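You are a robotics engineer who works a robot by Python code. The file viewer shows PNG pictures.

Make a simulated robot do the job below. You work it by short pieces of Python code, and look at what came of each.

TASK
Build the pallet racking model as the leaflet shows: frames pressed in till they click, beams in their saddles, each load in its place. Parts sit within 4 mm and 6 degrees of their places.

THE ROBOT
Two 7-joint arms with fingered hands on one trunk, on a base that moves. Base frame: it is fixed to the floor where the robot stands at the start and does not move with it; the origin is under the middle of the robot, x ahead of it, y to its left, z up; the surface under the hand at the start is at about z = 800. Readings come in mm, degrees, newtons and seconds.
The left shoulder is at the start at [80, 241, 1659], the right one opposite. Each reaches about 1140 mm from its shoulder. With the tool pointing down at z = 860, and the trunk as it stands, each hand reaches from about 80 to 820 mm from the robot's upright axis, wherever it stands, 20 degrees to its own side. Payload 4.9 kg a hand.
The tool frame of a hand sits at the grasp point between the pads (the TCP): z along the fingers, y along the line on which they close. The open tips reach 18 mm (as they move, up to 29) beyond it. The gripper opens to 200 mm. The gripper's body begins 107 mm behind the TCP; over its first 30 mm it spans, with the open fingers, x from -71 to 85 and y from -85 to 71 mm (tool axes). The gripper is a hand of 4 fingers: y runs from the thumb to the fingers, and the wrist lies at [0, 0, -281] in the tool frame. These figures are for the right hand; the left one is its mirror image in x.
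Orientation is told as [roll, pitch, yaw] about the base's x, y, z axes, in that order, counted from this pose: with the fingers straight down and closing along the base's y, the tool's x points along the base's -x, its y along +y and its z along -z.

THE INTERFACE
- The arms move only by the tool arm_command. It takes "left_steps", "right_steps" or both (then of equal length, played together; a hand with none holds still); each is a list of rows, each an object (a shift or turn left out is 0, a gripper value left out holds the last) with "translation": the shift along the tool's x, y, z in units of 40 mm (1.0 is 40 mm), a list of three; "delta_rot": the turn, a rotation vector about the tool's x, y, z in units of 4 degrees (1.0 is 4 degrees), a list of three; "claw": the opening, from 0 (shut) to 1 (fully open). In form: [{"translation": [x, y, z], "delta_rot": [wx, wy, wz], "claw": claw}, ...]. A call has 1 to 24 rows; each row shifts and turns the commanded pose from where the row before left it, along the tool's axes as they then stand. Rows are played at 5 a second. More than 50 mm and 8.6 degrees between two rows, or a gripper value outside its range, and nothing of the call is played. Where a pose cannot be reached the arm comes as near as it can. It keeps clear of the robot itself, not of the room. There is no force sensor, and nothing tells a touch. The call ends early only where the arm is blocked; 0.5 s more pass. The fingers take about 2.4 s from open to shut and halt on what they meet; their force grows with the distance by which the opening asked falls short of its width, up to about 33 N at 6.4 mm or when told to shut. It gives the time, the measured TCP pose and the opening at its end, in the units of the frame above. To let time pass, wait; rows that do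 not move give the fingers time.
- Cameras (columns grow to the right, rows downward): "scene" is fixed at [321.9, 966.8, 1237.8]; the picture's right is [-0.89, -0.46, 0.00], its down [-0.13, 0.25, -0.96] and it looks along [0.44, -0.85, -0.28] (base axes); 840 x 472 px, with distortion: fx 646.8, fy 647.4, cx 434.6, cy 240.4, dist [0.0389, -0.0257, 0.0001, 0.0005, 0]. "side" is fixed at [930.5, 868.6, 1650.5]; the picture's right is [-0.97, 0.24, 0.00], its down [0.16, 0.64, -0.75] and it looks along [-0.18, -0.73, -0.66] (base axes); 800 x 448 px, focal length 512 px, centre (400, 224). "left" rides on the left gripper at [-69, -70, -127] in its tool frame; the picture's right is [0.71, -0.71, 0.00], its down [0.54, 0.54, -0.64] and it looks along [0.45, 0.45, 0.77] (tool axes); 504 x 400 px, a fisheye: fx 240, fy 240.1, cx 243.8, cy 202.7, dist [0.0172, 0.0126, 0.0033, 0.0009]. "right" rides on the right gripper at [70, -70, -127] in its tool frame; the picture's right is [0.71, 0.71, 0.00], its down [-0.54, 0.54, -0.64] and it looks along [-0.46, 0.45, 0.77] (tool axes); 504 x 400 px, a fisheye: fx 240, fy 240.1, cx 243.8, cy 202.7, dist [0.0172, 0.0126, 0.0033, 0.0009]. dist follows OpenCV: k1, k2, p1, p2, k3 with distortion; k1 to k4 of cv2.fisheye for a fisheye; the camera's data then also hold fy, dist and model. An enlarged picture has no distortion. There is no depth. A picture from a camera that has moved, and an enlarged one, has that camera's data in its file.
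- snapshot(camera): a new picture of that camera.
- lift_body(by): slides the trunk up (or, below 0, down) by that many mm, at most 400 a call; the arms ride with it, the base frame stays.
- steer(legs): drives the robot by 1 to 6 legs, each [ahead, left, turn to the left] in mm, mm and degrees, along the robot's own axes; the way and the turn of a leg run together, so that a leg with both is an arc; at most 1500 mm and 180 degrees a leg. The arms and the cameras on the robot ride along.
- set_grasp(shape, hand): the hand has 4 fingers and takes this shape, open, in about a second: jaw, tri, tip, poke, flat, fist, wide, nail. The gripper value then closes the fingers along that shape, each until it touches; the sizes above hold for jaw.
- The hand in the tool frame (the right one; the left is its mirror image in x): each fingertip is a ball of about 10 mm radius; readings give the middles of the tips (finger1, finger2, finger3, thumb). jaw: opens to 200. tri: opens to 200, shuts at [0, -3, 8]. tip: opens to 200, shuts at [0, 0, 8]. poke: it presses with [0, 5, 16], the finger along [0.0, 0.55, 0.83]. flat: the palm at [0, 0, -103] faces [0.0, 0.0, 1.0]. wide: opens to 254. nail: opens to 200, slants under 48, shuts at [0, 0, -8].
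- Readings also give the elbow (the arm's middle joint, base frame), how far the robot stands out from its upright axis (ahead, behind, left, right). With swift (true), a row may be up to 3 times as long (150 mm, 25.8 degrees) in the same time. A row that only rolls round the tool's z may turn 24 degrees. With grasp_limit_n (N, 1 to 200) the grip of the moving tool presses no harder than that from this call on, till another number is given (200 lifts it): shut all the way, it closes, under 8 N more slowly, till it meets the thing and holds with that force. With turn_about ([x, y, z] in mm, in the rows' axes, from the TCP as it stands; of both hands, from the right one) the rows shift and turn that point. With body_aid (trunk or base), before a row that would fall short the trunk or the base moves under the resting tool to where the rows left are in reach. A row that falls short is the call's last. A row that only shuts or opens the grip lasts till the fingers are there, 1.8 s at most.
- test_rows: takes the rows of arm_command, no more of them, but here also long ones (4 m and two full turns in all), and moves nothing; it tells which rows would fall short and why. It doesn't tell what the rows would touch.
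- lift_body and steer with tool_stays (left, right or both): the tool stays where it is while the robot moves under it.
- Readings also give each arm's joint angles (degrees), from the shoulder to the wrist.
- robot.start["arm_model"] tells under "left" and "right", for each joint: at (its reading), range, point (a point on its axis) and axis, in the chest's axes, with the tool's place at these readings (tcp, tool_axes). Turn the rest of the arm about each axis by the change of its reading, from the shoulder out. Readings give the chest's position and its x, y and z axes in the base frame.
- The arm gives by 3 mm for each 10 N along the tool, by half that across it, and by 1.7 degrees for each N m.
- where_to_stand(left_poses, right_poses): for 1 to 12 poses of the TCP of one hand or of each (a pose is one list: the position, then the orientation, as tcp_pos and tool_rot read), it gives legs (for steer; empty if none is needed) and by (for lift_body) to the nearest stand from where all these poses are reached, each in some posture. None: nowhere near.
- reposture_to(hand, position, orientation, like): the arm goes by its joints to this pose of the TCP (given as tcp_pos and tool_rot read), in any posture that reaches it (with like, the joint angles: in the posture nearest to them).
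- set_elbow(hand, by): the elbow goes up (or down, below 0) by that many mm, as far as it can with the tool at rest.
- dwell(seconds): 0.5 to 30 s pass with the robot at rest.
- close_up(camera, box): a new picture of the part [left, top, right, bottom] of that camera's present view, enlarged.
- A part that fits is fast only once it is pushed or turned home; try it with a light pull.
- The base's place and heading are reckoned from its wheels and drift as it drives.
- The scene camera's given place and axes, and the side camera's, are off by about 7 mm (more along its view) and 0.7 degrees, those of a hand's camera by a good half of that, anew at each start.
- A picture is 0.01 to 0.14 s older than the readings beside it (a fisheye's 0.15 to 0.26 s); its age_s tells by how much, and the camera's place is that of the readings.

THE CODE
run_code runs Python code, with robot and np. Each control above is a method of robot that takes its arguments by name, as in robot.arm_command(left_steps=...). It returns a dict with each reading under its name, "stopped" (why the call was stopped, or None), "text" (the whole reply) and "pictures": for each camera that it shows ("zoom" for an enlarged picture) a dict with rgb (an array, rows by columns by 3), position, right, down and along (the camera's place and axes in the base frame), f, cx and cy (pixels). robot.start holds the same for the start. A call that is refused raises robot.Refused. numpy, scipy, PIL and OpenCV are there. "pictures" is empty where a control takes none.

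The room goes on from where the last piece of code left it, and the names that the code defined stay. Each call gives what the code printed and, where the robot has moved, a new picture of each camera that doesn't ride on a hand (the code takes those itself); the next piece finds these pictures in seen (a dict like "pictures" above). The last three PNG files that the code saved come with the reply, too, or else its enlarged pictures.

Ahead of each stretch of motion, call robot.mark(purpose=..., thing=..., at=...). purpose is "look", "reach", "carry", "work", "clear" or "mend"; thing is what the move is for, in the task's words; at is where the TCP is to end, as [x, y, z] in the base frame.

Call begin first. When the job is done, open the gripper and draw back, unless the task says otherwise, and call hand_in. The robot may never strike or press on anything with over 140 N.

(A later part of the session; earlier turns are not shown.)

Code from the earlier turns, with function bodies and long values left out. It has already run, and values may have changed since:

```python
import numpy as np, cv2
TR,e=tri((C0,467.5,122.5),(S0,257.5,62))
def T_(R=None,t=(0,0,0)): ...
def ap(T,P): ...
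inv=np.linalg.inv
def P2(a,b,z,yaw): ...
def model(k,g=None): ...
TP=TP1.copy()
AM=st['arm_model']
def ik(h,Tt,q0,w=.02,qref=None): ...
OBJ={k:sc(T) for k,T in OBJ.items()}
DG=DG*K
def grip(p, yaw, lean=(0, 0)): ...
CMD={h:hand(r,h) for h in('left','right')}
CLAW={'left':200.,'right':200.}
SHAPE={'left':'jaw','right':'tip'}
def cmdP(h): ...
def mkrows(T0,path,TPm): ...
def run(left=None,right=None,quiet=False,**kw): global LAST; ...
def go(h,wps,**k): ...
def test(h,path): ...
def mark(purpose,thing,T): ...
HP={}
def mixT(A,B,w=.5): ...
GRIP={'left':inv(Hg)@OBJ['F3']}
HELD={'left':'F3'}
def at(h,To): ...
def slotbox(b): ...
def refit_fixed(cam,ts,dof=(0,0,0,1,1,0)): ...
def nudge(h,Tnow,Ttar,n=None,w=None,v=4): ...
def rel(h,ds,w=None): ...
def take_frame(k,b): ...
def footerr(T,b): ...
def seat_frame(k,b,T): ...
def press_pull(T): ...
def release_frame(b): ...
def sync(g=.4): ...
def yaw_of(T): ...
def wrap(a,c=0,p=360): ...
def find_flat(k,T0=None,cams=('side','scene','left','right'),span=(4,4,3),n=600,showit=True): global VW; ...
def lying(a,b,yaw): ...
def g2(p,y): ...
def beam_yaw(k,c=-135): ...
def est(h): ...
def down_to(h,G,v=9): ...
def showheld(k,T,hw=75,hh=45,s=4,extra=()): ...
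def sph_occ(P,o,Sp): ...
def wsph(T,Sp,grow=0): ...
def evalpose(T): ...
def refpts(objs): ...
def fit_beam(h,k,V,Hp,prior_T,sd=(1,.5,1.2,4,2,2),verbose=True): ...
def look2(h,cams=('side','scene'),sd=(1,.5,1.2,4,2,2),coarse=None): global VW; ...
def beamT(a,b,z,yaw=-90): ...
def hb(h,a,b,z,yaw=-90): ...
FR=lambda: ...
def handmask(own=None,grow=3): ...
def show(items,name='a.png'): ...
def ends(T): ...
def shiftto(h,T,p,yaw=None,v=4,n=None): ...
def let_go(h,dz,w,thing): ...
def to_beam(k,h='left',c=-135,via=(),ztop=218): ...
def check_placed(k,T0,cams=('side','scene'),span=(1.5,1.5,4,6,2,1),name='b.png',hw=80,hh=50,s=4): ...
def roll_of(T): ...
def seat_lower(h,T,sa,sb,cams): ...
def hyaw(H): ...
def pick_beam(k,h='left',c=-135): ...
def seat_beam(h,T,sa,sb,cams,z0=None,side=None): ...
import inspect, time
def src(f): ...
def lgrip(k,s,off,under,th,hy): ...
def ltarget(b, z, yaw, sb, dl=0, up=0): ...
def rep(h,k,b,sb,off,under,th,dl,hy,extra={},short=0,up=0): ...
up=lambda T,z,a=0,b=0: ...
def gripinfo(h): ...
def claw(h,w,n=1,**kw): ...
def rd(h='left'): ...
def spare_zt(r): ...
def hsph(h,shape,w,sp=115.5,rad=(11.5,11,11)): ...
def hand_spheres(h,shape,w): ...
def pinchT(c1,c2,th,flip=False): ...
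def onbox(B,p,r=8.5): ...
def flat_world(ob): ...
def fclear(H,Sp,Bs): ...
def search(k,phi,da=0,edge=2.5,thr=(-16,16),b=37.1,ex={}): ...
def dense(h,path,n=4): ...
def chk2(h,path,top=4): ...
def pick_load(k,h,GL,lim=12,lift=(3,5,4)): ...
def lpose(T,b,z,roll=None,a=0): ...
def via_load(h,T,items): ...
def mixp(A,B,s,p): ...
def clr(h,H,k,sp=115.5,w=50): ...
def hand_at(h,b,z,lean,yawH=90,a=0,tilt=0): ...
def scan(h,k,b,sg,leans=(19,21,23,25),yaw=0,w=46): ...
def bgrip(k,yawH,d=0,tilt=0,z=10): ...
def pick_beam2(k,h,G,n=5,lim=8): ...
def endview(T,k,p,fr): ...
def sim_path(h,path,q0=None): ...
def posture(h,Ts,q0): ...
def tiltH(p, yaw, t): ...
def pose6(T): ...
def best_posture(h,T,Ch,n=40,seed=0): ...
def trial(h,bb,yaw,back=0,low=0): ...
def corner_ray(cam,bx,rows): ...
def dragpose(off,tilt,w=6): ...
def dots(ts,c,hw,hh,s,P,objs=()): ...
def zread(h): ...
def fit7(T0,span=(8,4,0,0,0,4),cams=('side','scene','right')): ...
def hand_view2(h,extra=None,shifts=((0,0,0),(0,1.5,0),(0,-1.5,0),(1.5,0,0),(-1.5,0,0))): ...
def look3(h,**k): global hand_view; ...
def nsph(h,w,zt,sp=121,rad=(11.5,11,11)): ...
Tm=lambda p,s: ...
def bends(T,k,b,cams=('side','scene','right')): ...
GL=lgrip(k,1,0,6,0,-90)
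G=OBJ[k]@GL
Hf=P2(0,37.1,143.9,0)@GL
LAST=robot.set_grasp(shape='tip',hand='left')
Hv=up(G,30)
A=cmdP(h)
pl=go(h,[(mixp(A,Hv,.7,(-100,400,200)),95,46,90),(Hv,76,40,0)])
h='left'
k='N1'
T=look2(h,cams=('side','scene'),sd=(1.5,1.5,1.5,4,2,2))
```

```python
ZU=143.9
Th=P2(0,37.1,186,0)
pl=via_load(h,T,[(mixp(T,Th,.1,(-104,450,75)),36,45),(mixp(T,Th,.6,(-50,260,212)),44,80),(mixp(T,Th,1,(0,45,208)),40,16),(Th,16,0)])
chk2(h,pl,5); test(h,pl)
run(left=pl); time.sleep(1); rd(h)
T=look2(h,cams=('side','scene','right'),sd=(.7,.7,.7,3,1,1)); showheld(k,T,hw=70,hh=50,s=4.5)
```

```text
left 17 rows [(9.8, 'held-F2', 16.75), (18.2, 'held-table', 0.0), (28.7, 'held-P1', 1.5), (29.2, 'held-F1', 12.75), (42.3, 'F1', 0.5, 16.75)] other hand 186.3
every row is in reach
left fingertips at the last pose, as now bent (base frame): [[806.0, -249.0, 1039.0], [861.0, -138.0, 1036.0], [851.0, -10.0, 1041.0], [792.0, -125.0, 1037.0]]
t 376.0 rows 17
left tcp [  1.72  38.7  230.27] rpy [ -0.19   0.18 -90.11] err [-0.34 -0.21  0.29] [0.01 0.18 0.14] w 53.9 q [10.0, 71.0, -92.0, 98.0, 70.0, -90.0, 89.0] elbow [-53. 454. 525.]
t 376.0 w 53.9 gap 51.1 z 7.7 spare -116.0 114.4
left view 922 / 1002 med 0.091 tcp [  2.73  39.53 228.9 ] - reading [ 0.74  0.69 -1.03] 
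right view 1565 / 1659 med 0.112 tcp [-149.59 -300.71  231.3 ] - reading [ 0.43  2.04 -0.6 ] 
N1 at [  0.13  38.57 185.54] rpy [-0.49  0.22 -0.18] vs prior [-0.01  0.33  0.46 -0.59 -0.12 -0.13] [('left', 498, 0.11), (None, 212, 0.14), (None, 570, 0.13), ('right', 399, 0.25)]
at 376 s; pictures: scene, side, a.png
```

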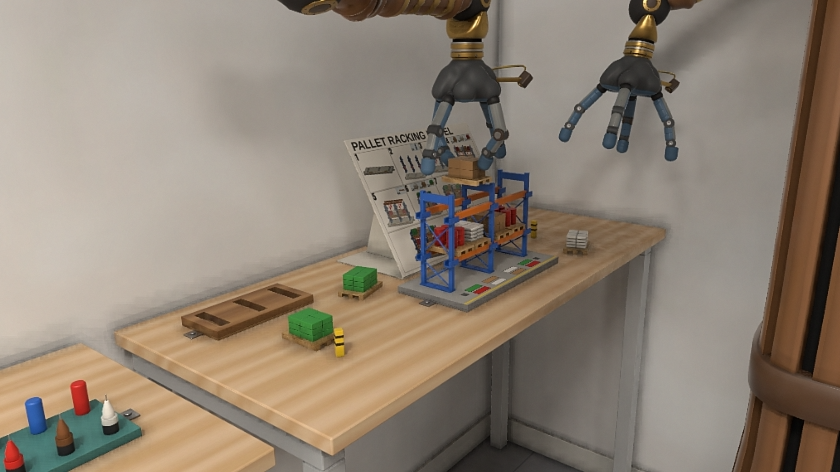

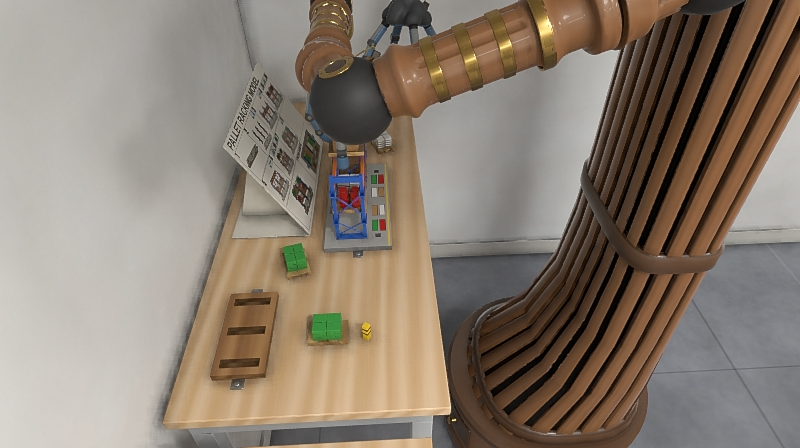

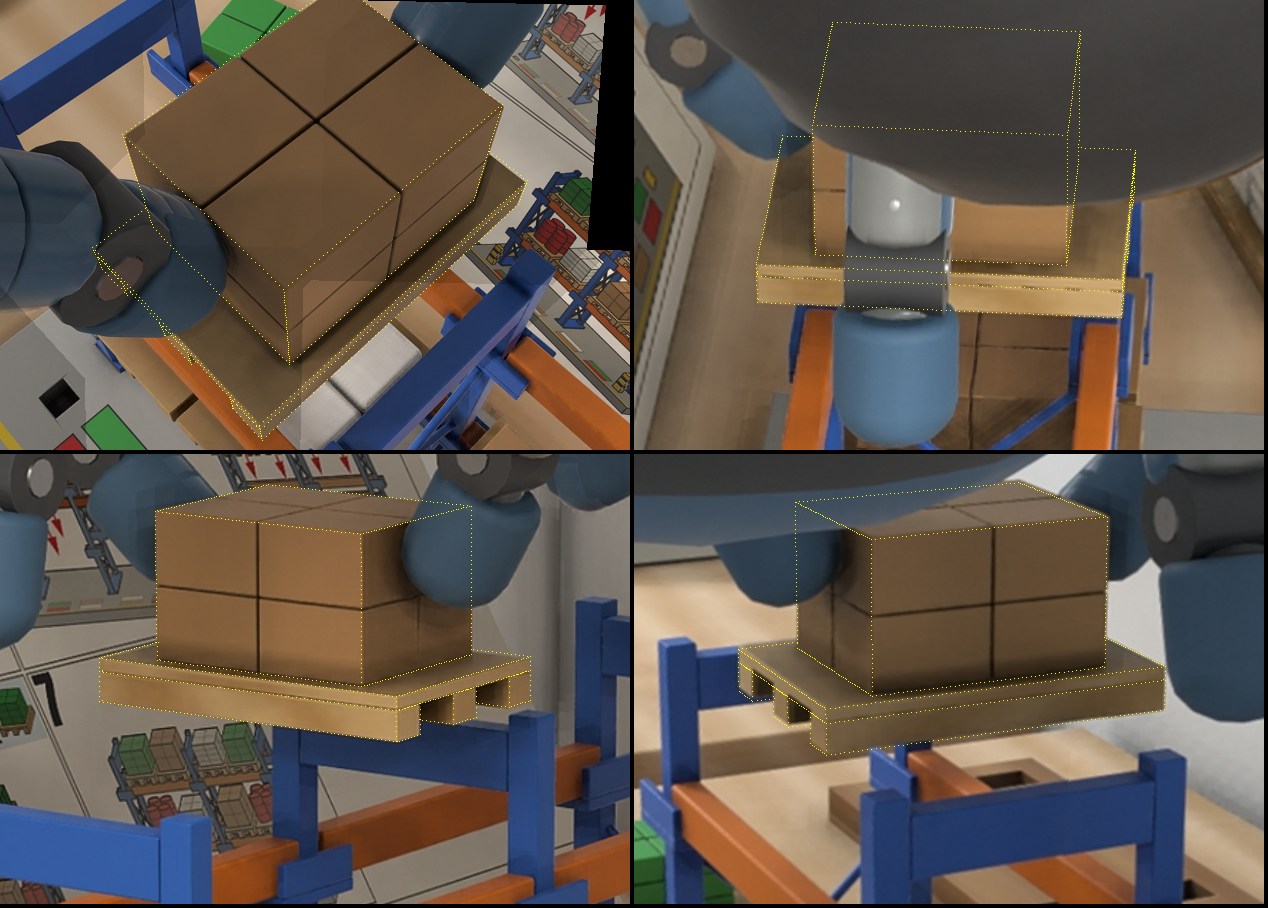

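```python
pl=via_load(h,T,[(P2(0,36.9,168,0),12,8),(P2(0,36.9,ZU+.5,0),9,0)]); run(left=pl); time.sleep(1)
T=look2(h,cams=('side','scene','right'),sd=(.5,.5,.7,2,1,1)); showheld(k,T,hw=70,hh=50,s=4.5)
```

```text
t 377.4 rows 5
left tcp [  2.8   37.36 188.47] rpy [  0.01   0.48 -89.61] err [ 1.03  0.5  -0.38] [ 0.03 -0.01 -0.18] w 53.8 q [9.0, 68.0, -95.0, 96.0, 68.0, -88.0, 88.0] elbow [-57. 448. 507.]
left view 960 / 1031 med 0.083 tcp [  2.6   38.07 191.2 ] - reading [-0.12  1.37  2.21] 
right view 1479 / 1584 med 0.097 tcp [-149.63 -300.63  231.23] - reading [ 0.33  1.95 -0.72] 
N1 at [  0.13  36.67 148.18] rpy [-1.5  -0.12  0.56] vs prior [-0.18  0.08  0.36 -1.16  0.15  0.18] [('left', 450, 0.18), (None, 241, 0.19), (None, 257, 0.24), ('right', 337, 0.18)]
at 377 s; pictures: scene, side, a.png
```

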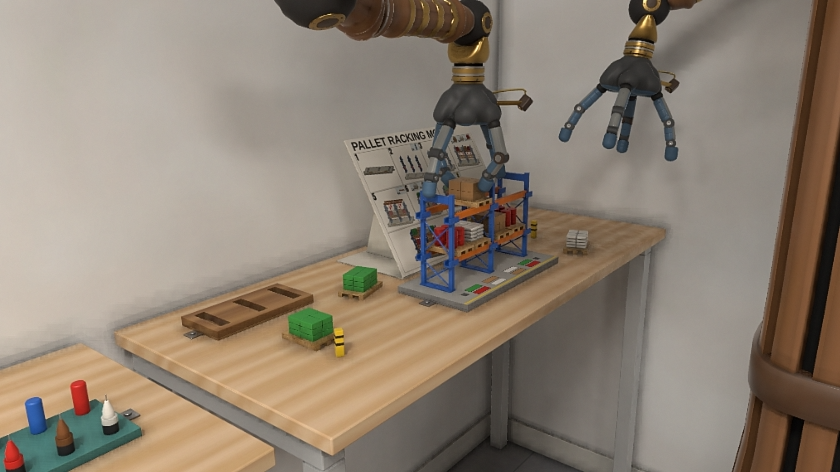

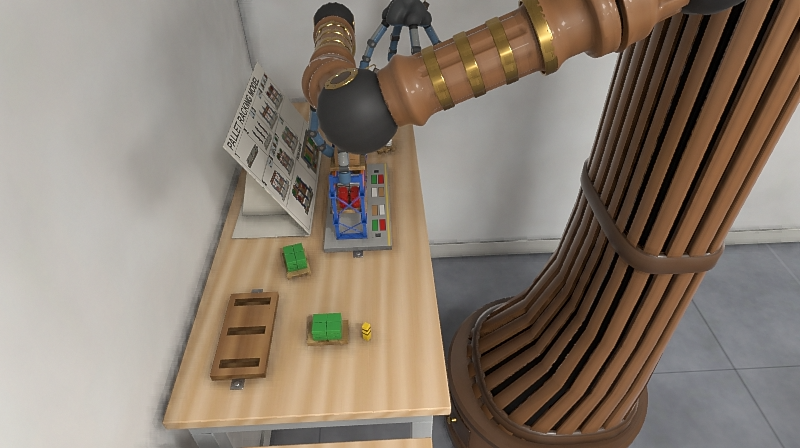

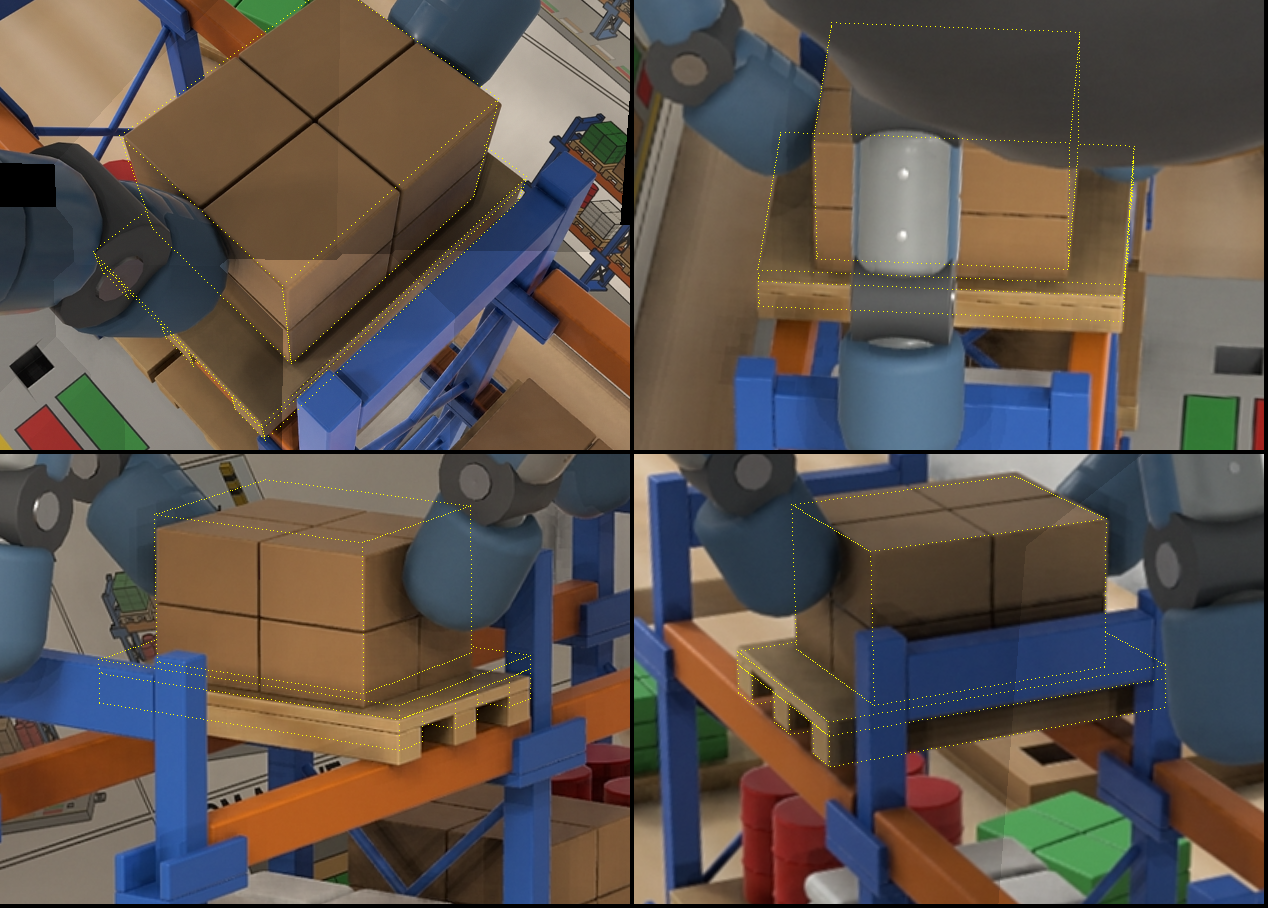

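```python
T=check_placed(k,P2(0,37.1,ZU,0),cams=('side','scene'),span=(1.5,1.5,2,2,1,1))
```

```text
N1 at [  0.26  36.87 144.32] rpy [ 0.13 -0.23  0.66] moved [ 0.    0.38  0.18 -0.18 -0.39  0.17] [(232, 0.15), (355, 0.15)]
at 377 s; pictures: b.png
```

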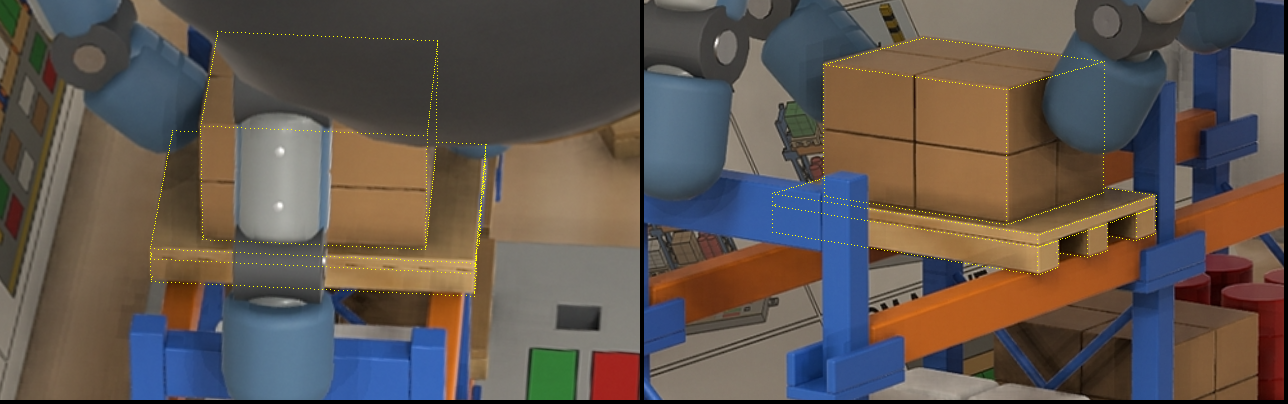

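```python
OBJ['N1']=P2(.26,36.9,ZU,.66)
for kk in ('W2','G2','G1'): find_flat(kk,cams=('side','scene') if kk!='W2' else ('side','scene','right'),span=(2,2,2),showit=(kk=='W2'))
GLW=lgrip('W2',1,0,5,0,-90); GW=OBJ['W2']@GLW; print('W',hyaw(GW),clr('right',GW,'W2',146,72))
HW=P2(0,-37.1,ZU,0)@GLW; print(hyaw(HW),clr('right',HW,'W2',115.5,54),clr('right',HW,'W2',146,70))
keep=OBJ['W2'].copy(); OBJ['W2']=P2(0,-37.1,ZU,0)
for th in (-10,-12,-14):
  for kk,s,bb in (('G2',-1,-95.05),('G1',1,95.05)):
    GLg=lgrip(kk,s,0,4.5,th,-90); Gg=OBJ[kk]@GLg; Hg=P2(0,bb,ZU,0)@GLg
    print(kk,th,'z axis',np.round(Hg[:3,2],2),'pick',clr('left',Gg,kk,146,72)[:2],clr('left',Gg,kk,115.5,54)[:2],'place',clr('left',Hg,kk,115.5,54)[:2],clr('left',Hg,kk,146,70)[:2])
OBJ['W2']=keep
```

```text
right view 1480 / 1586 med 0.098 tcp [-149.63 -300.64  231.22] - reading [ 0.33  1.94 -0.72] 
W2 at [ -82.15 -285.07  -13.77] rpy [  0.     0.   -70.15] moved [0.38 0.48 0.52] [(21, 0.32), (447, 0.18), (368, 0.18)]
  shift [-0.11  0.13  0.  ] -0.16
G2 at [ 42.22 406.   -13.77] rpy [0.   0.   0.11] moved [ 0.03  0.05 -0.  ] [(475, 0.17), (426, 0.16)]
  shift [ 0.07 -0.09  0.  ] 0.23
G1 at [126.55 206.27 -13.77] rpy [  0.     0.   -74.45] moved [-0.04  0.14  0.06] [(575, 0.11), (473, 0.17)]
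  shift [ 0.   -0.04  0.  ] 0.01
W -160.1532007566341 [(23.2, 'table', 1.5), (34.5, 'F3', 5.0), (50.9, 'B7', 5.0)]
-89.99999999999999 [(5.9, 'N1', 0.5), (6.8, 'F3', 2.5), (22.6, 'F2', 3.5)] [(18.8, 'F1', 0.5), (24.5, 'F2', 3.5), (24.6, 'B8', 1.5)]
G2 -10 z axis [ 0.   -0.17 -0.98] pick [(4.0, 'P1', 3.0), (19.9, 'table', 0.5)] [(6.9, 'table', 0.5), (8.4, 'P1', 3.0)] place [(-14.0, 'N1', 0.5), (3.3, 'F2', 0.5)] [(-18.1, 'N1', 0.5), (24.8, 'F3', 1.5)]
G1 -10 z axis [ 0.    0.17 -0.98] pick [(6.2, 'plate', 2.5), (10.8, 'leaflet', 1.0)] [(-3.3, 'plate', 2.5), (6.9, 'table', 2.5)] place [(-13.8, 'W2', 2.5), (2.7, 'F2', 2.5)] [(-15.9, 'W2', 2.5), (24.4, 'F1', 1.5)]
G2 -12 z axis [ 0.   -0.21 -0.98] pick [(3.6, 'P1', 3.0), (14.8, 'table', 0.5)] [(2.9, 'table', 0.5), (8.1, 'P1', 3.0)] place [(-13.6, 'N1', 0.5), (3.0, 'F2', 0.5)] [(-22.0, 'N1', 0.5), (24.8, 'F3', 1.5)]
G1 -12 z axis [ 0.    0.21 -0.98] pick [(1.0, 'plate', 2.5), (10.9, 'leaflet', 1.0)] [(-3.7, 'plate', 2.5), (2.9, 'table', 2.5)] place [(-13.4, 'W2', 2.5), (2.4, 'F2', 2.5)] [(-18.4, 'W2', 2.5), (24.4, 'F1', 1.5)]
G2 -14 z axis [ 0.   -0.24 -0.97] pick [(3.2, 'P1', 3.0), (9.7, 'table', 0.5)] [(-1.0, 'table', 0.5), (7.8, 'P1', 3.0)] place [(-13.1, 'N1', 0.5), (2.7, 'F2', 0.0)] [(-24.0, 'N1', 0.5), (24.4, 'F2', 0.0)]
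G1 -14 z axis [ 0.    0.24 -0.97] pick [(-4.1, 'plate', 2.5), (9.5, 'F1', 4.0)] [(-4.3, 'plate', 2.5), (-1.0, 'table', 2.5)] place [(-12.9, 'W2', 2.5), (2.1, 'F2', 2.0)] [(-21.7, 'W2', 2.5), (23.9, 'F2', 2.0)]
at 377 s; pictures: a.png
```

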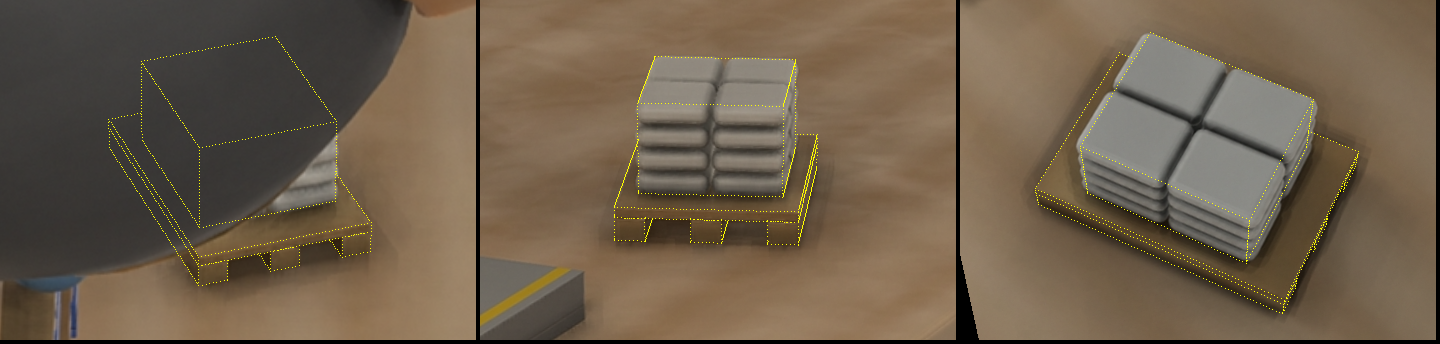

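```python
keep=OBJ['W2'].copy(); OBJ['W2']=P2(0,-37.1,ZU,0)
for th in (-10,-12,-14):
  for kk,s,bb in (('G2',1,-95.05),('G1',-1,95.05)):
    GLg=lgrip(kk,s,0,4.5,th,-90); Gg=OBJ[kk]@GLg; Hg=P2(0,bb,ZU,0)@GLg
    print(kk,th,'z axis',np.round(Hg[:3,2],2),'pick',clr('left',Gg,kk,146,72)[:2],clr('left',Gg,kk,115.5,54)[:2],'place',clr('left',Hg,kk,115.5,54)[:2],clr('left',Hg,kk,146,70)[:2])
OBJ['W2']=keep
print([ (sp,spare_zt(sp)) for sp in (115.5,125,135,146)])
for un in (3,4,5):
  for off in (0,2):
    g=lgrip('W2',-1,off,un,0,-90); Hx=P2(0,-37.1,ZU,0)@g; print(un,off,Hx[1,3],clr('right',Hx,'W2',115.5,54)[:2])
```

```text
G2 -10 z axis [ 0.    0.17 -0.98] pick [(7.9, 'P1', 3.5), (19.9, 'table', 2.5)] [(6.9, 'table', 2.5), (11.9, 'P1', 3.0)] place [(3.7, 'N1', 0.5), (19.2, 'F2', 0.5)] [(24.5, 'F3', 1.5), (26.7, 'B8', 1.5)]
G1 -10 z axis [ 0.   -0.17 -0.98] pick [(14.7, 'leaflet', 1.0), (19.9, 'table', 0.5)] [(6.9, 'table', 0.5), (20.2, 'leaflet', 1.0)] place [(9.7, 'W2', 2.5), (18.9, 'F2', 2.5)] [(24.1, 'F1', 1.5), (26.7, 'B2', 1.5)]
G2 -12 z axis [ 0.    0.21 -0.98] pick [(8.2, 'P1', 3.5), (14.8, 'table', 2.5)] [(2.9, 'table', 2.5), (12.2, 'P1', 3.0)] place [(7.6, 'N1', 0.5), (21.9, 'F3', 1.5)] [(24.3, 'F3', 1.5), (26.7, 'B8', 1.5)]
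G1 -12 z axis [ 0.   -0.21 -0.98] pick [(14.8, 'table', 0.5), (15.4, 'leaflet', 1.0)] [(2.9, 'table', 0.5), (20.7, 'leaflet', 1.0)] place [(13.7, 'W2', 2.5), (21.4, 'F1', 1.5)] [(23.9, 'F1', 1.5), (26.7, 'B2', 1.5)]
G2 -14 z axis [ 0.    0.24 -0.97] pick [(8.5, 'P1', 3.5), (9.7, 'table', 2.5)] [(-1.0, 'table', 2.5), (12.6, 'P1', 3.0)] place [(11.5, 'N1', 0.5), (21.7, 'F3', 1.5)] [(24.1, 'F3', 1.5), (26.7, 'B8', 1.5)]
G1 -14 z axis [ 0.   -0.24 -0.97] pick [(9.7, 'table', 0.5), (16.1, 'leaflet', 1.0)] [(-1.0, 'table', 0.5), (21.2, 'F1', 2.5)] place [(17.6, 'W2', 2.5), (21.2, 'F1', 1.5)] [(23.7, 'F1', 1.5), (26.7, 'B2', 1.5)]
[(115.5, np.float64(5.9)), (125, np.float64(2.110447761194031)), (135, np.float64(-4.399999999999992)), (146, np.float64(-12.7))]
3 0 -37.1 [(6.3, 'N1', 0.5), (7.9, 'F3', 2.5)]
3 2 -35.1 [(6.0, 'F3', 2.5), (8.3, 'N1', 0.5)]
4 0 -37.1 [(6.1, 'N1', 0.5), (7.4, 'F3', 2.5)]
4 2 -35.1 [(5.7, 'F3', 2.5), (8.1, 'N1', 0.5)]
5 0 -37.1 [(5.9, 'N1', 0.5), (6.8, 'F3', 2.5)]
5 2 -35.1 [(5.2, 'F3', 2.5), (7.8, 'N1', 0.5)]
at 377 s; pictures: none, as the robot has not moved
```

```python
GLW=lgrip('W2',1,0,5,0,-90); GW=OBJ['W2']@GLW
GLG=lgrip('G2',1,0,4.5,-11,-90); GG=OBJ['G2']@GLG
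mark('clear','brown load',up(cmdP('left'),35))
C=cmdP('left'); run(left=[(up(C,-.3),66),(up(C,-.3),70)],quiet=True); HELD['left']=None; rd('left')
LAST=robot.set_grasp(shape='tip',hand='right'); SHAPE['right']='tip'; CLAW['right']=200
C=cmdP('left'); Hv=up(GG,30)
pL=go('left',[(up(C,42),None,22,22),(mixp(C,Hv,.6,(30,330,215)),72,46,90),(Hv,72,40,0)]); pL+=[pL[-1]]
A=cmdP('right'); Hw=up(GW,32); print(hyaw(A),hyaw(Hw),LAST['right_joint angles'])
ys=np.linspace(hyaw(A),hyaw(Hw),4); print(ys)
pR=go('right',[(grip((-135,-300,185),ys[1]),150,46,40),(grip((-110,-298,140),ys[2]),100,46,40),(Hw,74,40,0)]); pR+=[pR[-1]]
chk2('left',pL); chk2('right',pR); test('left',pL); test('right',pR)
```

```text
t 378.9 w 69.3 gap 69.7 z 8.2 spare -146.5 145.2
13.59331676659832 -160.1532007566341 [101.0, 93.9, -117.9, 128.4, 84.4, -56.0, -79.3]
[  13.59  -44.32 -102.24 -160.15]
left 16 rows [(6.5, 'N1', 3.5, 0.0), (17.0, 'F1', 2.5, 8.5), (22.3, 'G2', 1.5, 14.75), (23.6, 'F3', 2.5, 0.0)] other hand 151.0
right 26 rows [(8.6, 'F3', 0.5, 17.25), (24.1, 'W2', 1.5, 24.75), (28.7, 'B7', 0.5, 17.0), (48.6, 'R1', 0.5, 18.0)] other hand 65.7
every row is in reach
left fingertips at the last pose, as now bent (base frame): [[909.0, 77.0, 857.0], [980.0, 214.0, 865.0], [961.0, 359.0, 913.0], [892.0, 230.0, 865.0]]
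every row is in reach
right fingertips at the last pose, as now bent (base frame): [[826.0, -411.0, 882.0], [704.0, -542.0, 864.0], [546.0, -457.0, 881.0], [668.0, -325.0, 864.0]]
at 380 s; pictures: scene, side
```

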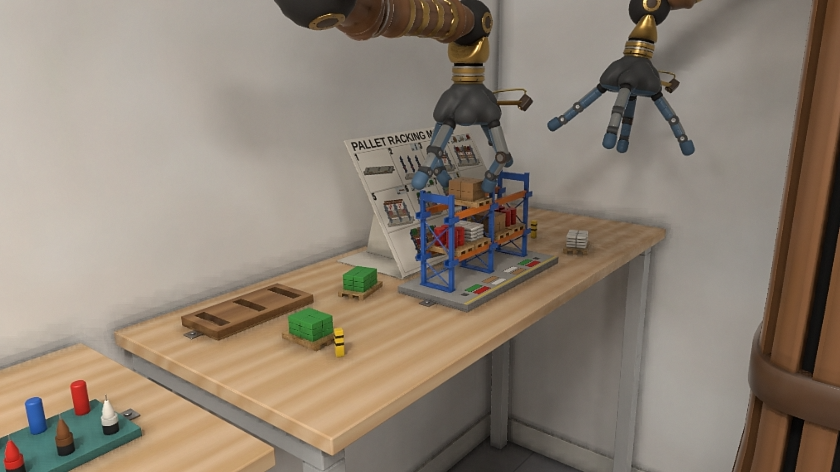

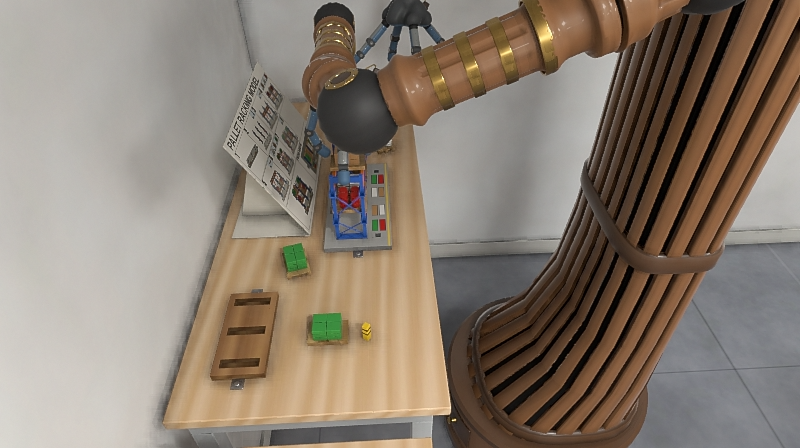

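```python
GLW2=lgrip('W2',1,0,5,0,90); GW2=OBJ['W2']@GLW2; HW2=P2(0,-37.1,ZU,0)@GLW2; print(hyaw(GW2),hyaw(HW2))
print(LAST["right joints allow a turn about the tool's z of"] if "right joints allow a turn about the tool's z of" in LAST else [k_ for k_ in LAST if 'allow' in k_])
print([ (j['range']) for j in robot.start['arm_model']['right']['joints']] if 'joints' in robot.start['arm_model']['right'] else robot.start['arm_model']['right'].keys())
seq=[(up(GW2,32),74),(GW2,74),(up(GW2,60),74),(mixp(GW2,HW2,.5,(-70,-260,250)),74),(up(HW2,60),74),(HW2,74)]
print(robot.test_rows(right_steps=mkrows(CMD['right'],seq,TP))['text'])
print(clr('right',GW2,'W2',146,72),clr('right',HW2,'W2',115.5,54),clr('right',HW2,'W2',146,70))
```

```text
19.84679924336586 89.99999999999999
[]
dict_keys(['at', 'range', 'point', 'axis', 'slides', 'tcp', 'tool_axes'])
right hand would fall short: row 5, 6 (row 5: the arm would meet the other arm; short by 12.0 mm and 2.0 degrees; the last pose is in reach with the trunk moved by 300.0 mm; with body_aid the robot looks for a place from which the rows are in reach)
right fingertips at the last pose, as now bent (base frame): [[786.0, -345.0, 1008.0], [703.0, -185.0, 990.0], [837.0, -65.0, 1008.0], [920.0, -225.0, 991.0]]
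[(23.2, 'table', 1.5), (52.0, 'leaflet', 2.5), (55.2, 'plate', 1.0)] [(5.9, 'N1', 2.5), (6.8, 'F3', 0.5), (22.6, 'F2', 1.5)] [(18.8, 'F1', 2.5), (24.5, 'F2', 1.5), (24.6, 'B8', 3.5)]
(h, Tt, q0, w=0.02, qref=None)
at 380 s; pictures: scene, side
```

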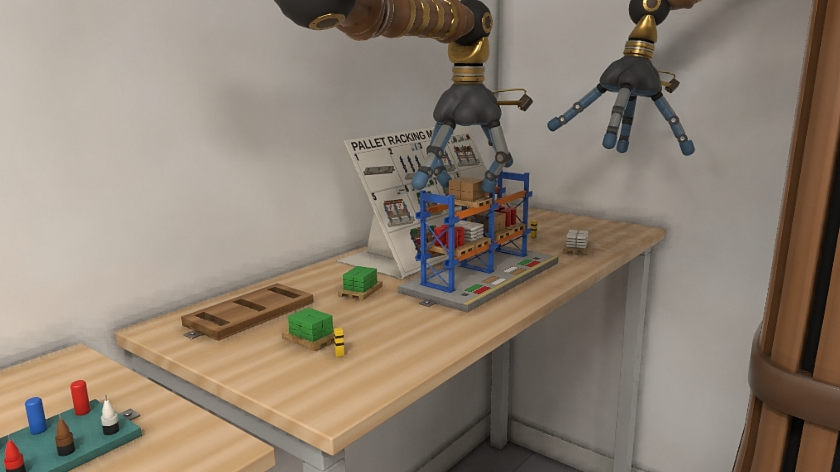

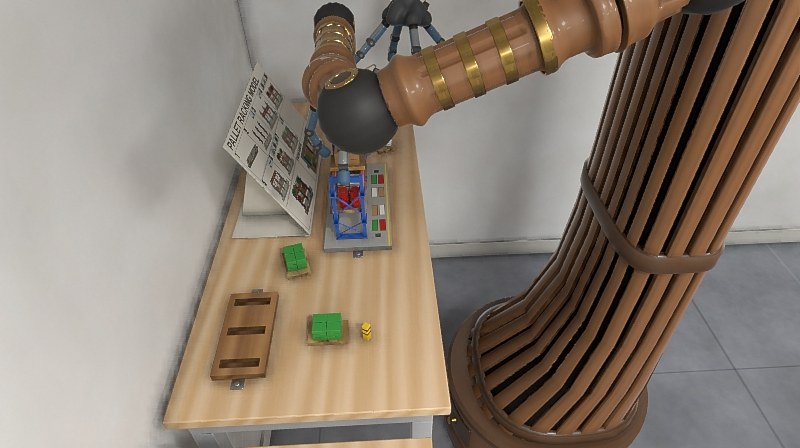

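```python
print(AM['right']['range'])
q=np.array(LAST['right_joint angles'])
for T_i,_ in seq:
    q,e=ik('right',TP@T_i if False else T_i,q); print(np.round(q),round(e,2))
```

```text
[[-107.0, 107.0], [-66.0, 124.0], [-147.0, 147.0], [2.0, 147.0], [-164.0, 164.0], [-115.0, 115.0], [-172.0, 172.0]]
[ 105.   98.   11.  142.  162. -113.  -41.] 224.12
[ 105.   96.   -2.  145.  162. -113.  -43.] 227.03
[ 105.  101.   25.  135.  162. -113.  -36.] 217.44
[-101.  122.  -17.  115.  162. -113.  118.] 26.42
[ -30.  122.  -26.  112.  154. -113.    2.] 24.92
[ -32.  122.  -30.  118.  153. -113.    4.] 0.29
at 380 s; pictures: none, as the robot has not moved
```

```python
def chestT(): return T_(np.array(LAST['chest axes']).T,LAST['chest position'])
def qpath(h,Ts):
    q=np.array(LAST[h+'_joint angles']); out=[]
    for T_i in Ts: q,e=ik(h,inv(chestT())@TP@T_i,q); out.append((np.round(q),round(e,2)))
    return out
for r_ in qpath('right',[cmdP('right')]+[s_[0] for s_ in seq]): print(r_)
```

```text
(array([ 100.,   94., -118.,  128.,   84.,  -56.,  -79.]), np.float64(0.0))
(array([  81.,   78., -128.,  110.,   63.,  -60.,  -69.]), np.float64(0.01))
(array([  80.,   76., -130.,  107.,   61.,  -59.,  -69.]), np.float64(0.0))
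(array([  81.,   81., -126.,  113.,   65.,  -62.,  -68.]), np.float64(0.0))
(array([  81.,   95., -115.,  125.,   80.,  -67.,  -99.]), np.float64(0.01))
(array([  51.,   91., -112.,  121.,   79.,  -71., -109.]), np.float64(0.0))
(array([  50.,   87., -117.,  117.,   74.,  -68., -109.]), np.float64(0.0))
at 380 s; pictures: none, as the robot has not moved
```

```python
GLW=GLW2; GW=GW2; Hw=up(GW,32)
pR=go('right',[(mixp(A,Hw,.7,(-105,-300,150)),110,24,50),(Hw,74,22,0)]); pR+=[pR[-1]]
chk2('right',pR)
mark('reach','white load and green load',GW)
run(left=pL,right=pR); time.sleep(1)
T=check_placed('N1',P2(0,37.1,ZU,0),cams=('side','scene'),span=(1.5,1.5,1,1,1,1)); OBJ['N1']=T
T=find_flat('W2',cams=('side','scene','right'),span=(1.5,1.5,1.5)); print(est('right')[:3,3],cmdP('right')[:3,3])
```

```text
right 11 rows [(24.1, 'W2', 3.5, 9.75), (55.2, 'table', 1.5, 9.75), (68.7, 'leaflet', 2.5, 9.75), (71.2, 'P2', 2.5, 9.75)] other hand 120.0
t 383.5 rows 16
left tcp [ 41.5  405.57  59.45] rpy [ -0.09  11.08 -89.61] err [-0.72  1.1   0.97] [ 0.14  0.08 -0.27] w 70.7 q [45.0, 68.0, -115.0, 100.0, 57.0, -81.0, 66.0] elbow [-161.  685.  488.]
right tcp [ -82.27 -283.43   58.97] rpy [-0.12 -0.2  19.89] err [-0.12  1.64  0.54] [ 0.12 -0.2  -0.04] w 74.6 q [80.0, 80.0, -129.0, 111.0, 63.0, -58.0, -68.0] elbow [-367. -486.  572.]
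Traceback (most recent call last):
  File "code223", line 6, in <module>
    T=check_placed('N1',P2(0,37.1,ZU,0),cams=('side','scene'),span=(1.5,1.5,1,1,1,1)); OBJ['N1']=T
  File "code74", line 20, in check_placed
    T=fit_obj(k,coarse_obj(k,T0,V,span,n=400),V,rngs=(1,.7,.5),prior=.15)
                ~~~~~~~~~~^^^^^^^^^^^^^^^^^^^
  File "code35", line 8, in coarse_obj
    vis=~occluded(Pw,ts[0]['position'],oth)&handmask(own)(Pw,ts)
                                            ~~~~~~~~^^^^^
  File "code69", line 9, in handmask
    e=ap(inv(TP),LAST[h+'_elbow']); w=ap(H,[0,0,-281]); s_=ap(inv(TP)@chestT(LAST),AM[h]['point'][1])
                                                                      ~~~~~~^^^^^^
TypeError: chestT() takes 0 positional arguments but 1 was given
at 384 s; pictures: scene, side, 3026_zoom.png, 3027_zoom.png
```

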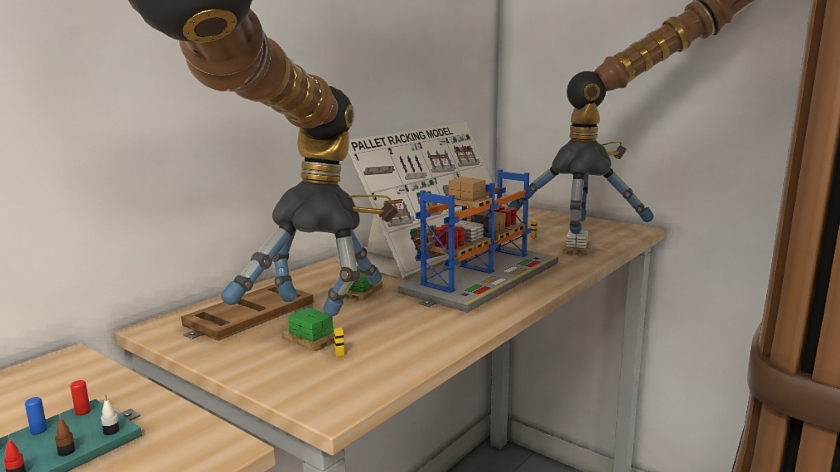

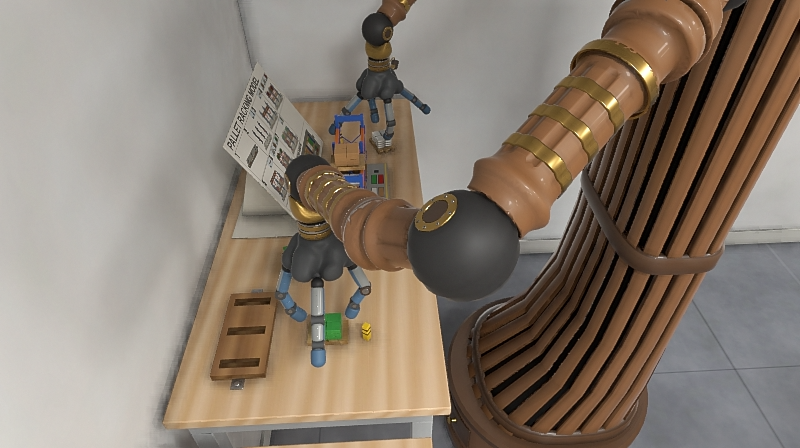

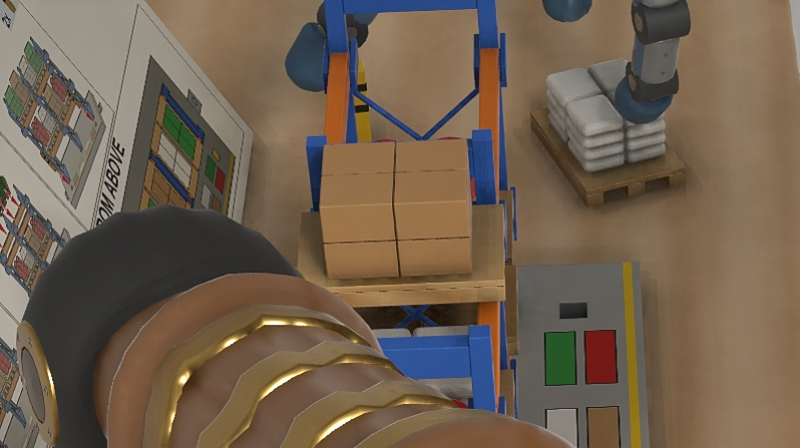

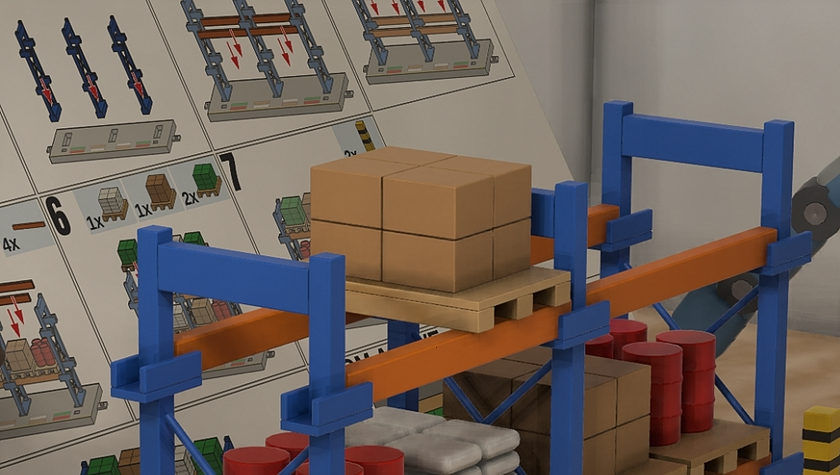

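```python
def chestT(r=None):
    r=LAST if r is None else r
    return T_(np.array(r['chest axes']).T,r['chest position'])
T=check_placed('N1',P2(0,37.1,ZU,0),cams=('side','scene'),span=(1.5,1.5,1,1,1,1)); OBJ['N1']=T
T=find_flat('G2',cams=('side','scene','left'),span=(1.5,1.5,1.5),showit=False); print(est('left')[:3,3],cmdP('left')[:3,3])
T=find_flat('W2',cams=('side','scene','right'),span=(1.5,1.5,1.5)); print(est('right')[:3,3],cmdP('right')[:3,3])
```

```text
N1 at [  0.4   36.66 144.21] rpy [-0.28 -0.16  0.5 ] moved [ 0.12 -0.52 -0.16 -0.63  0.04 -0.15] [(195, 0.24), (400, 0.12)]
G2 at [ 42.23 406.01 -13.77] rpy [0.   0.   0.04] moved [0.09 0.27 0.17] [(324, 0.15), (411, 0.15), (285, 0.16)]
  shift [ 0.01  0.02 -0.  ] -0.07
[ 41.51 405.06  59.26] [ 42.22 404.47  58.48]
right view 383 / 398 med 0.084 tcp [ -81.16 -281.33   57.58] - reading [ 0.88  1.97 -1.39] 
W2 at [ -82.03 -285.16  -13.77] rpy [  0.   0. -70.] moved [0.32 0.69 0.41] [(404, 0.28), (416, 0.15), (345, 0.21)]
  shift [ 0.11 -0.09  0.  ] 0.15
[ -81.62 -282.63   58.18] [ -82.15 -285.07   58.43]
at 384 s; pictures: b.png, a.png
```

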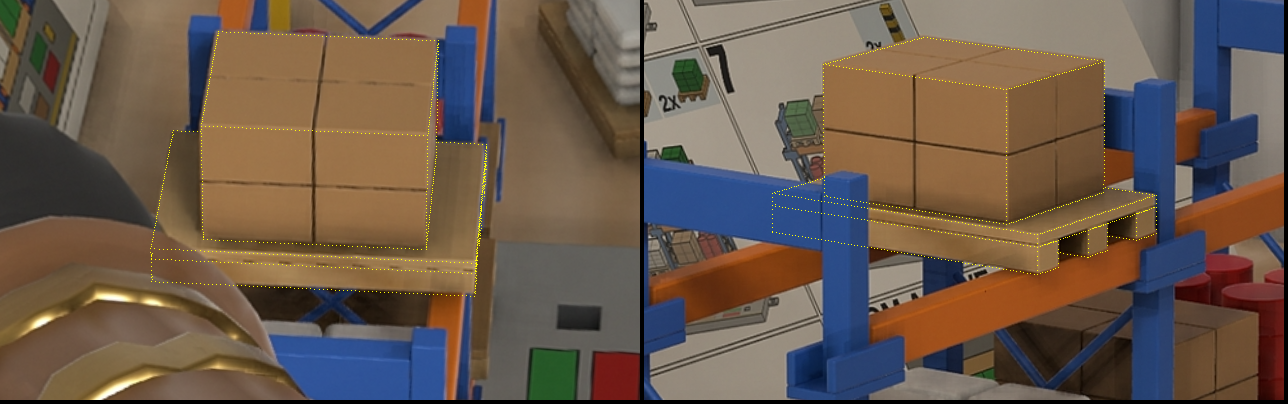

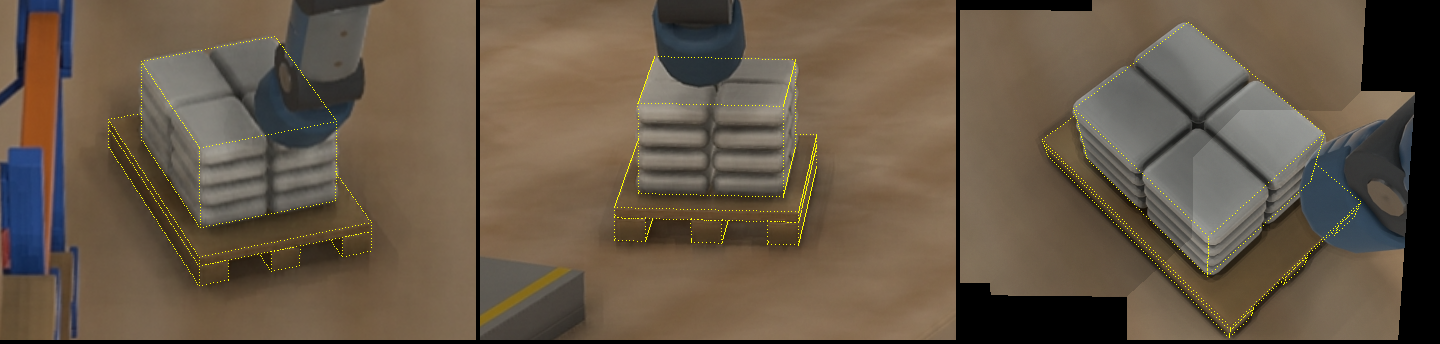

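```python
E0={'left':est('left'),'right':mixT(est('right'),HP['right'],.7)}; C0={h_:cmdP(h_) for h_ in E0}; KK={'left':'G2','right':'W2'}; GLs={'left':GLG,'right':GLW}
pls={}
for h_ in E0:
    Gc=OBJ[KK[h_]]@GLs[h_]@inv(E0[h_])@C0[h_]; pls[h_]=go(h_,[(Gc,None,9,0)])
n=max(len(p) for p in pls.values())
for h_ in pls: pls[h_]+=[pls[h_][-1]]*(n-len(pls[h_])); pls[h_]+=[(pls[h_][-1][0],0)]
run(**pls,grasp_limit_n=10,quiet=True)
for h_ in E0:
    rd(h_); Hn=cmdP(h_)@inv(C0[h_])@E0[h_]; GRIP[h_]=inv(Hn)@OBJ[KK[h_]]; HELD[h_]=KK[h_]
assert all(48<LAST[h_+'_grip_width']<58 for h_ in E0)
mark('carry','white load',P2(0,-37.1,ZU,0)@GLW)
run(left=rel('left',[(0,0,3),(0,0,5),(0,0,7),(0,0,0)]),right=rel('right',[(0,0,3),(0,0,5),(0,0,7),(0,0,0)])); rd('left'); rd('right')
TL=look2('left',cams=('side','scene'),sd=(1.5,1.5,1.5,4,2,2)); itl=[(v[0],ap(TL,[0,0,15]),70,50,3.8,[(TL,model('G2'))]) for v in VW.values()]
TR=look2('right',cams=('side','scene'),sd=(1.5,1.5,1.5,4,2,2)); show(itl+[(v[0],ap(TR,[0,0,15]),70,50,3.8,[(TR,model('W2'))]) for v in VW.values()])
print(np.round(GRIP['left'],2),np.round(GRIP['right'],2))
```

```text
t 386.4 w 53.3 gap 49.6 z 7.6 spare -129.3 130.7
t 386.4 w 54.5 gap 50.9 z 7.3 spare 135.2 -136.6
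t 387.4 rows 4
left tcp [ 41.44 403.21  42.95] rpy [  0.01  10.78 -90.11] err [-1.5  -0.68  0.25] [ 0.04 -0.16  0.01] w 53.3 q [45.0, 67.0, -116.0, 99.0, 56.0, -80.0, 66.0] elbow [-157.  681.  485.]
right tcp [ -83.37 -288.94   43.57] rpy [-0.12 -0.2  19.89] err [-0.49 -0.42  1.47] [ 0.1  -0.31  0.03] w 54.0 q [80.0, 79.0, -130.0, 109.0, 62.0, -57.0, -68.0] elbow [-367. -481.  562.]
t 387.4 w 53.3 gap 49.6 z 7.6 spare -116.5 122.7
t 387.4 w 54.0 gap 50.9 z 7.3 spare 117.8 -114.4
Traceback (most recent call last):
  File "code225", line 13, in <module>
    TL=look2('left',cams=('side','scene'),sd=(1.5,1.5,1.5,4,2,2)); itl=[(v[0],ap(TL,[0,0,15]),70,50,3.8,[(TL,model('G2'))]) for v in VW.values()]
  File "code65", line 29, in look2
    if vis.sum()>3: VW[c]=(fixed_view(c,P),None,1)
                           ~~~~~~~~~~^^^^^
  File "code34", line 11, in fixed_view
    T={'side':TS,'scene':TC}[cam]; return recam(cover(cam,setcam({'side':S0,'scene':C0}[cam],T),P),T)
                                                ~~~~~^^^^^^^^^^^^^^^^^^^^^^^^^^^^^^^^^^^^^^^^^^^^^
  File "code27", line 26, in cover
    H,W=base['rgb'].shape[:2]; w,hh={'side':(133,74),'scene':(140,78)}.get(cam,(84,84))
        ~~~~^^^^^^^
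KeyError: 'rgb'
at 387 s; pictures: scene, side, 3060_zoom.png, 3061_zoom.png, 3063_zoom.png
```

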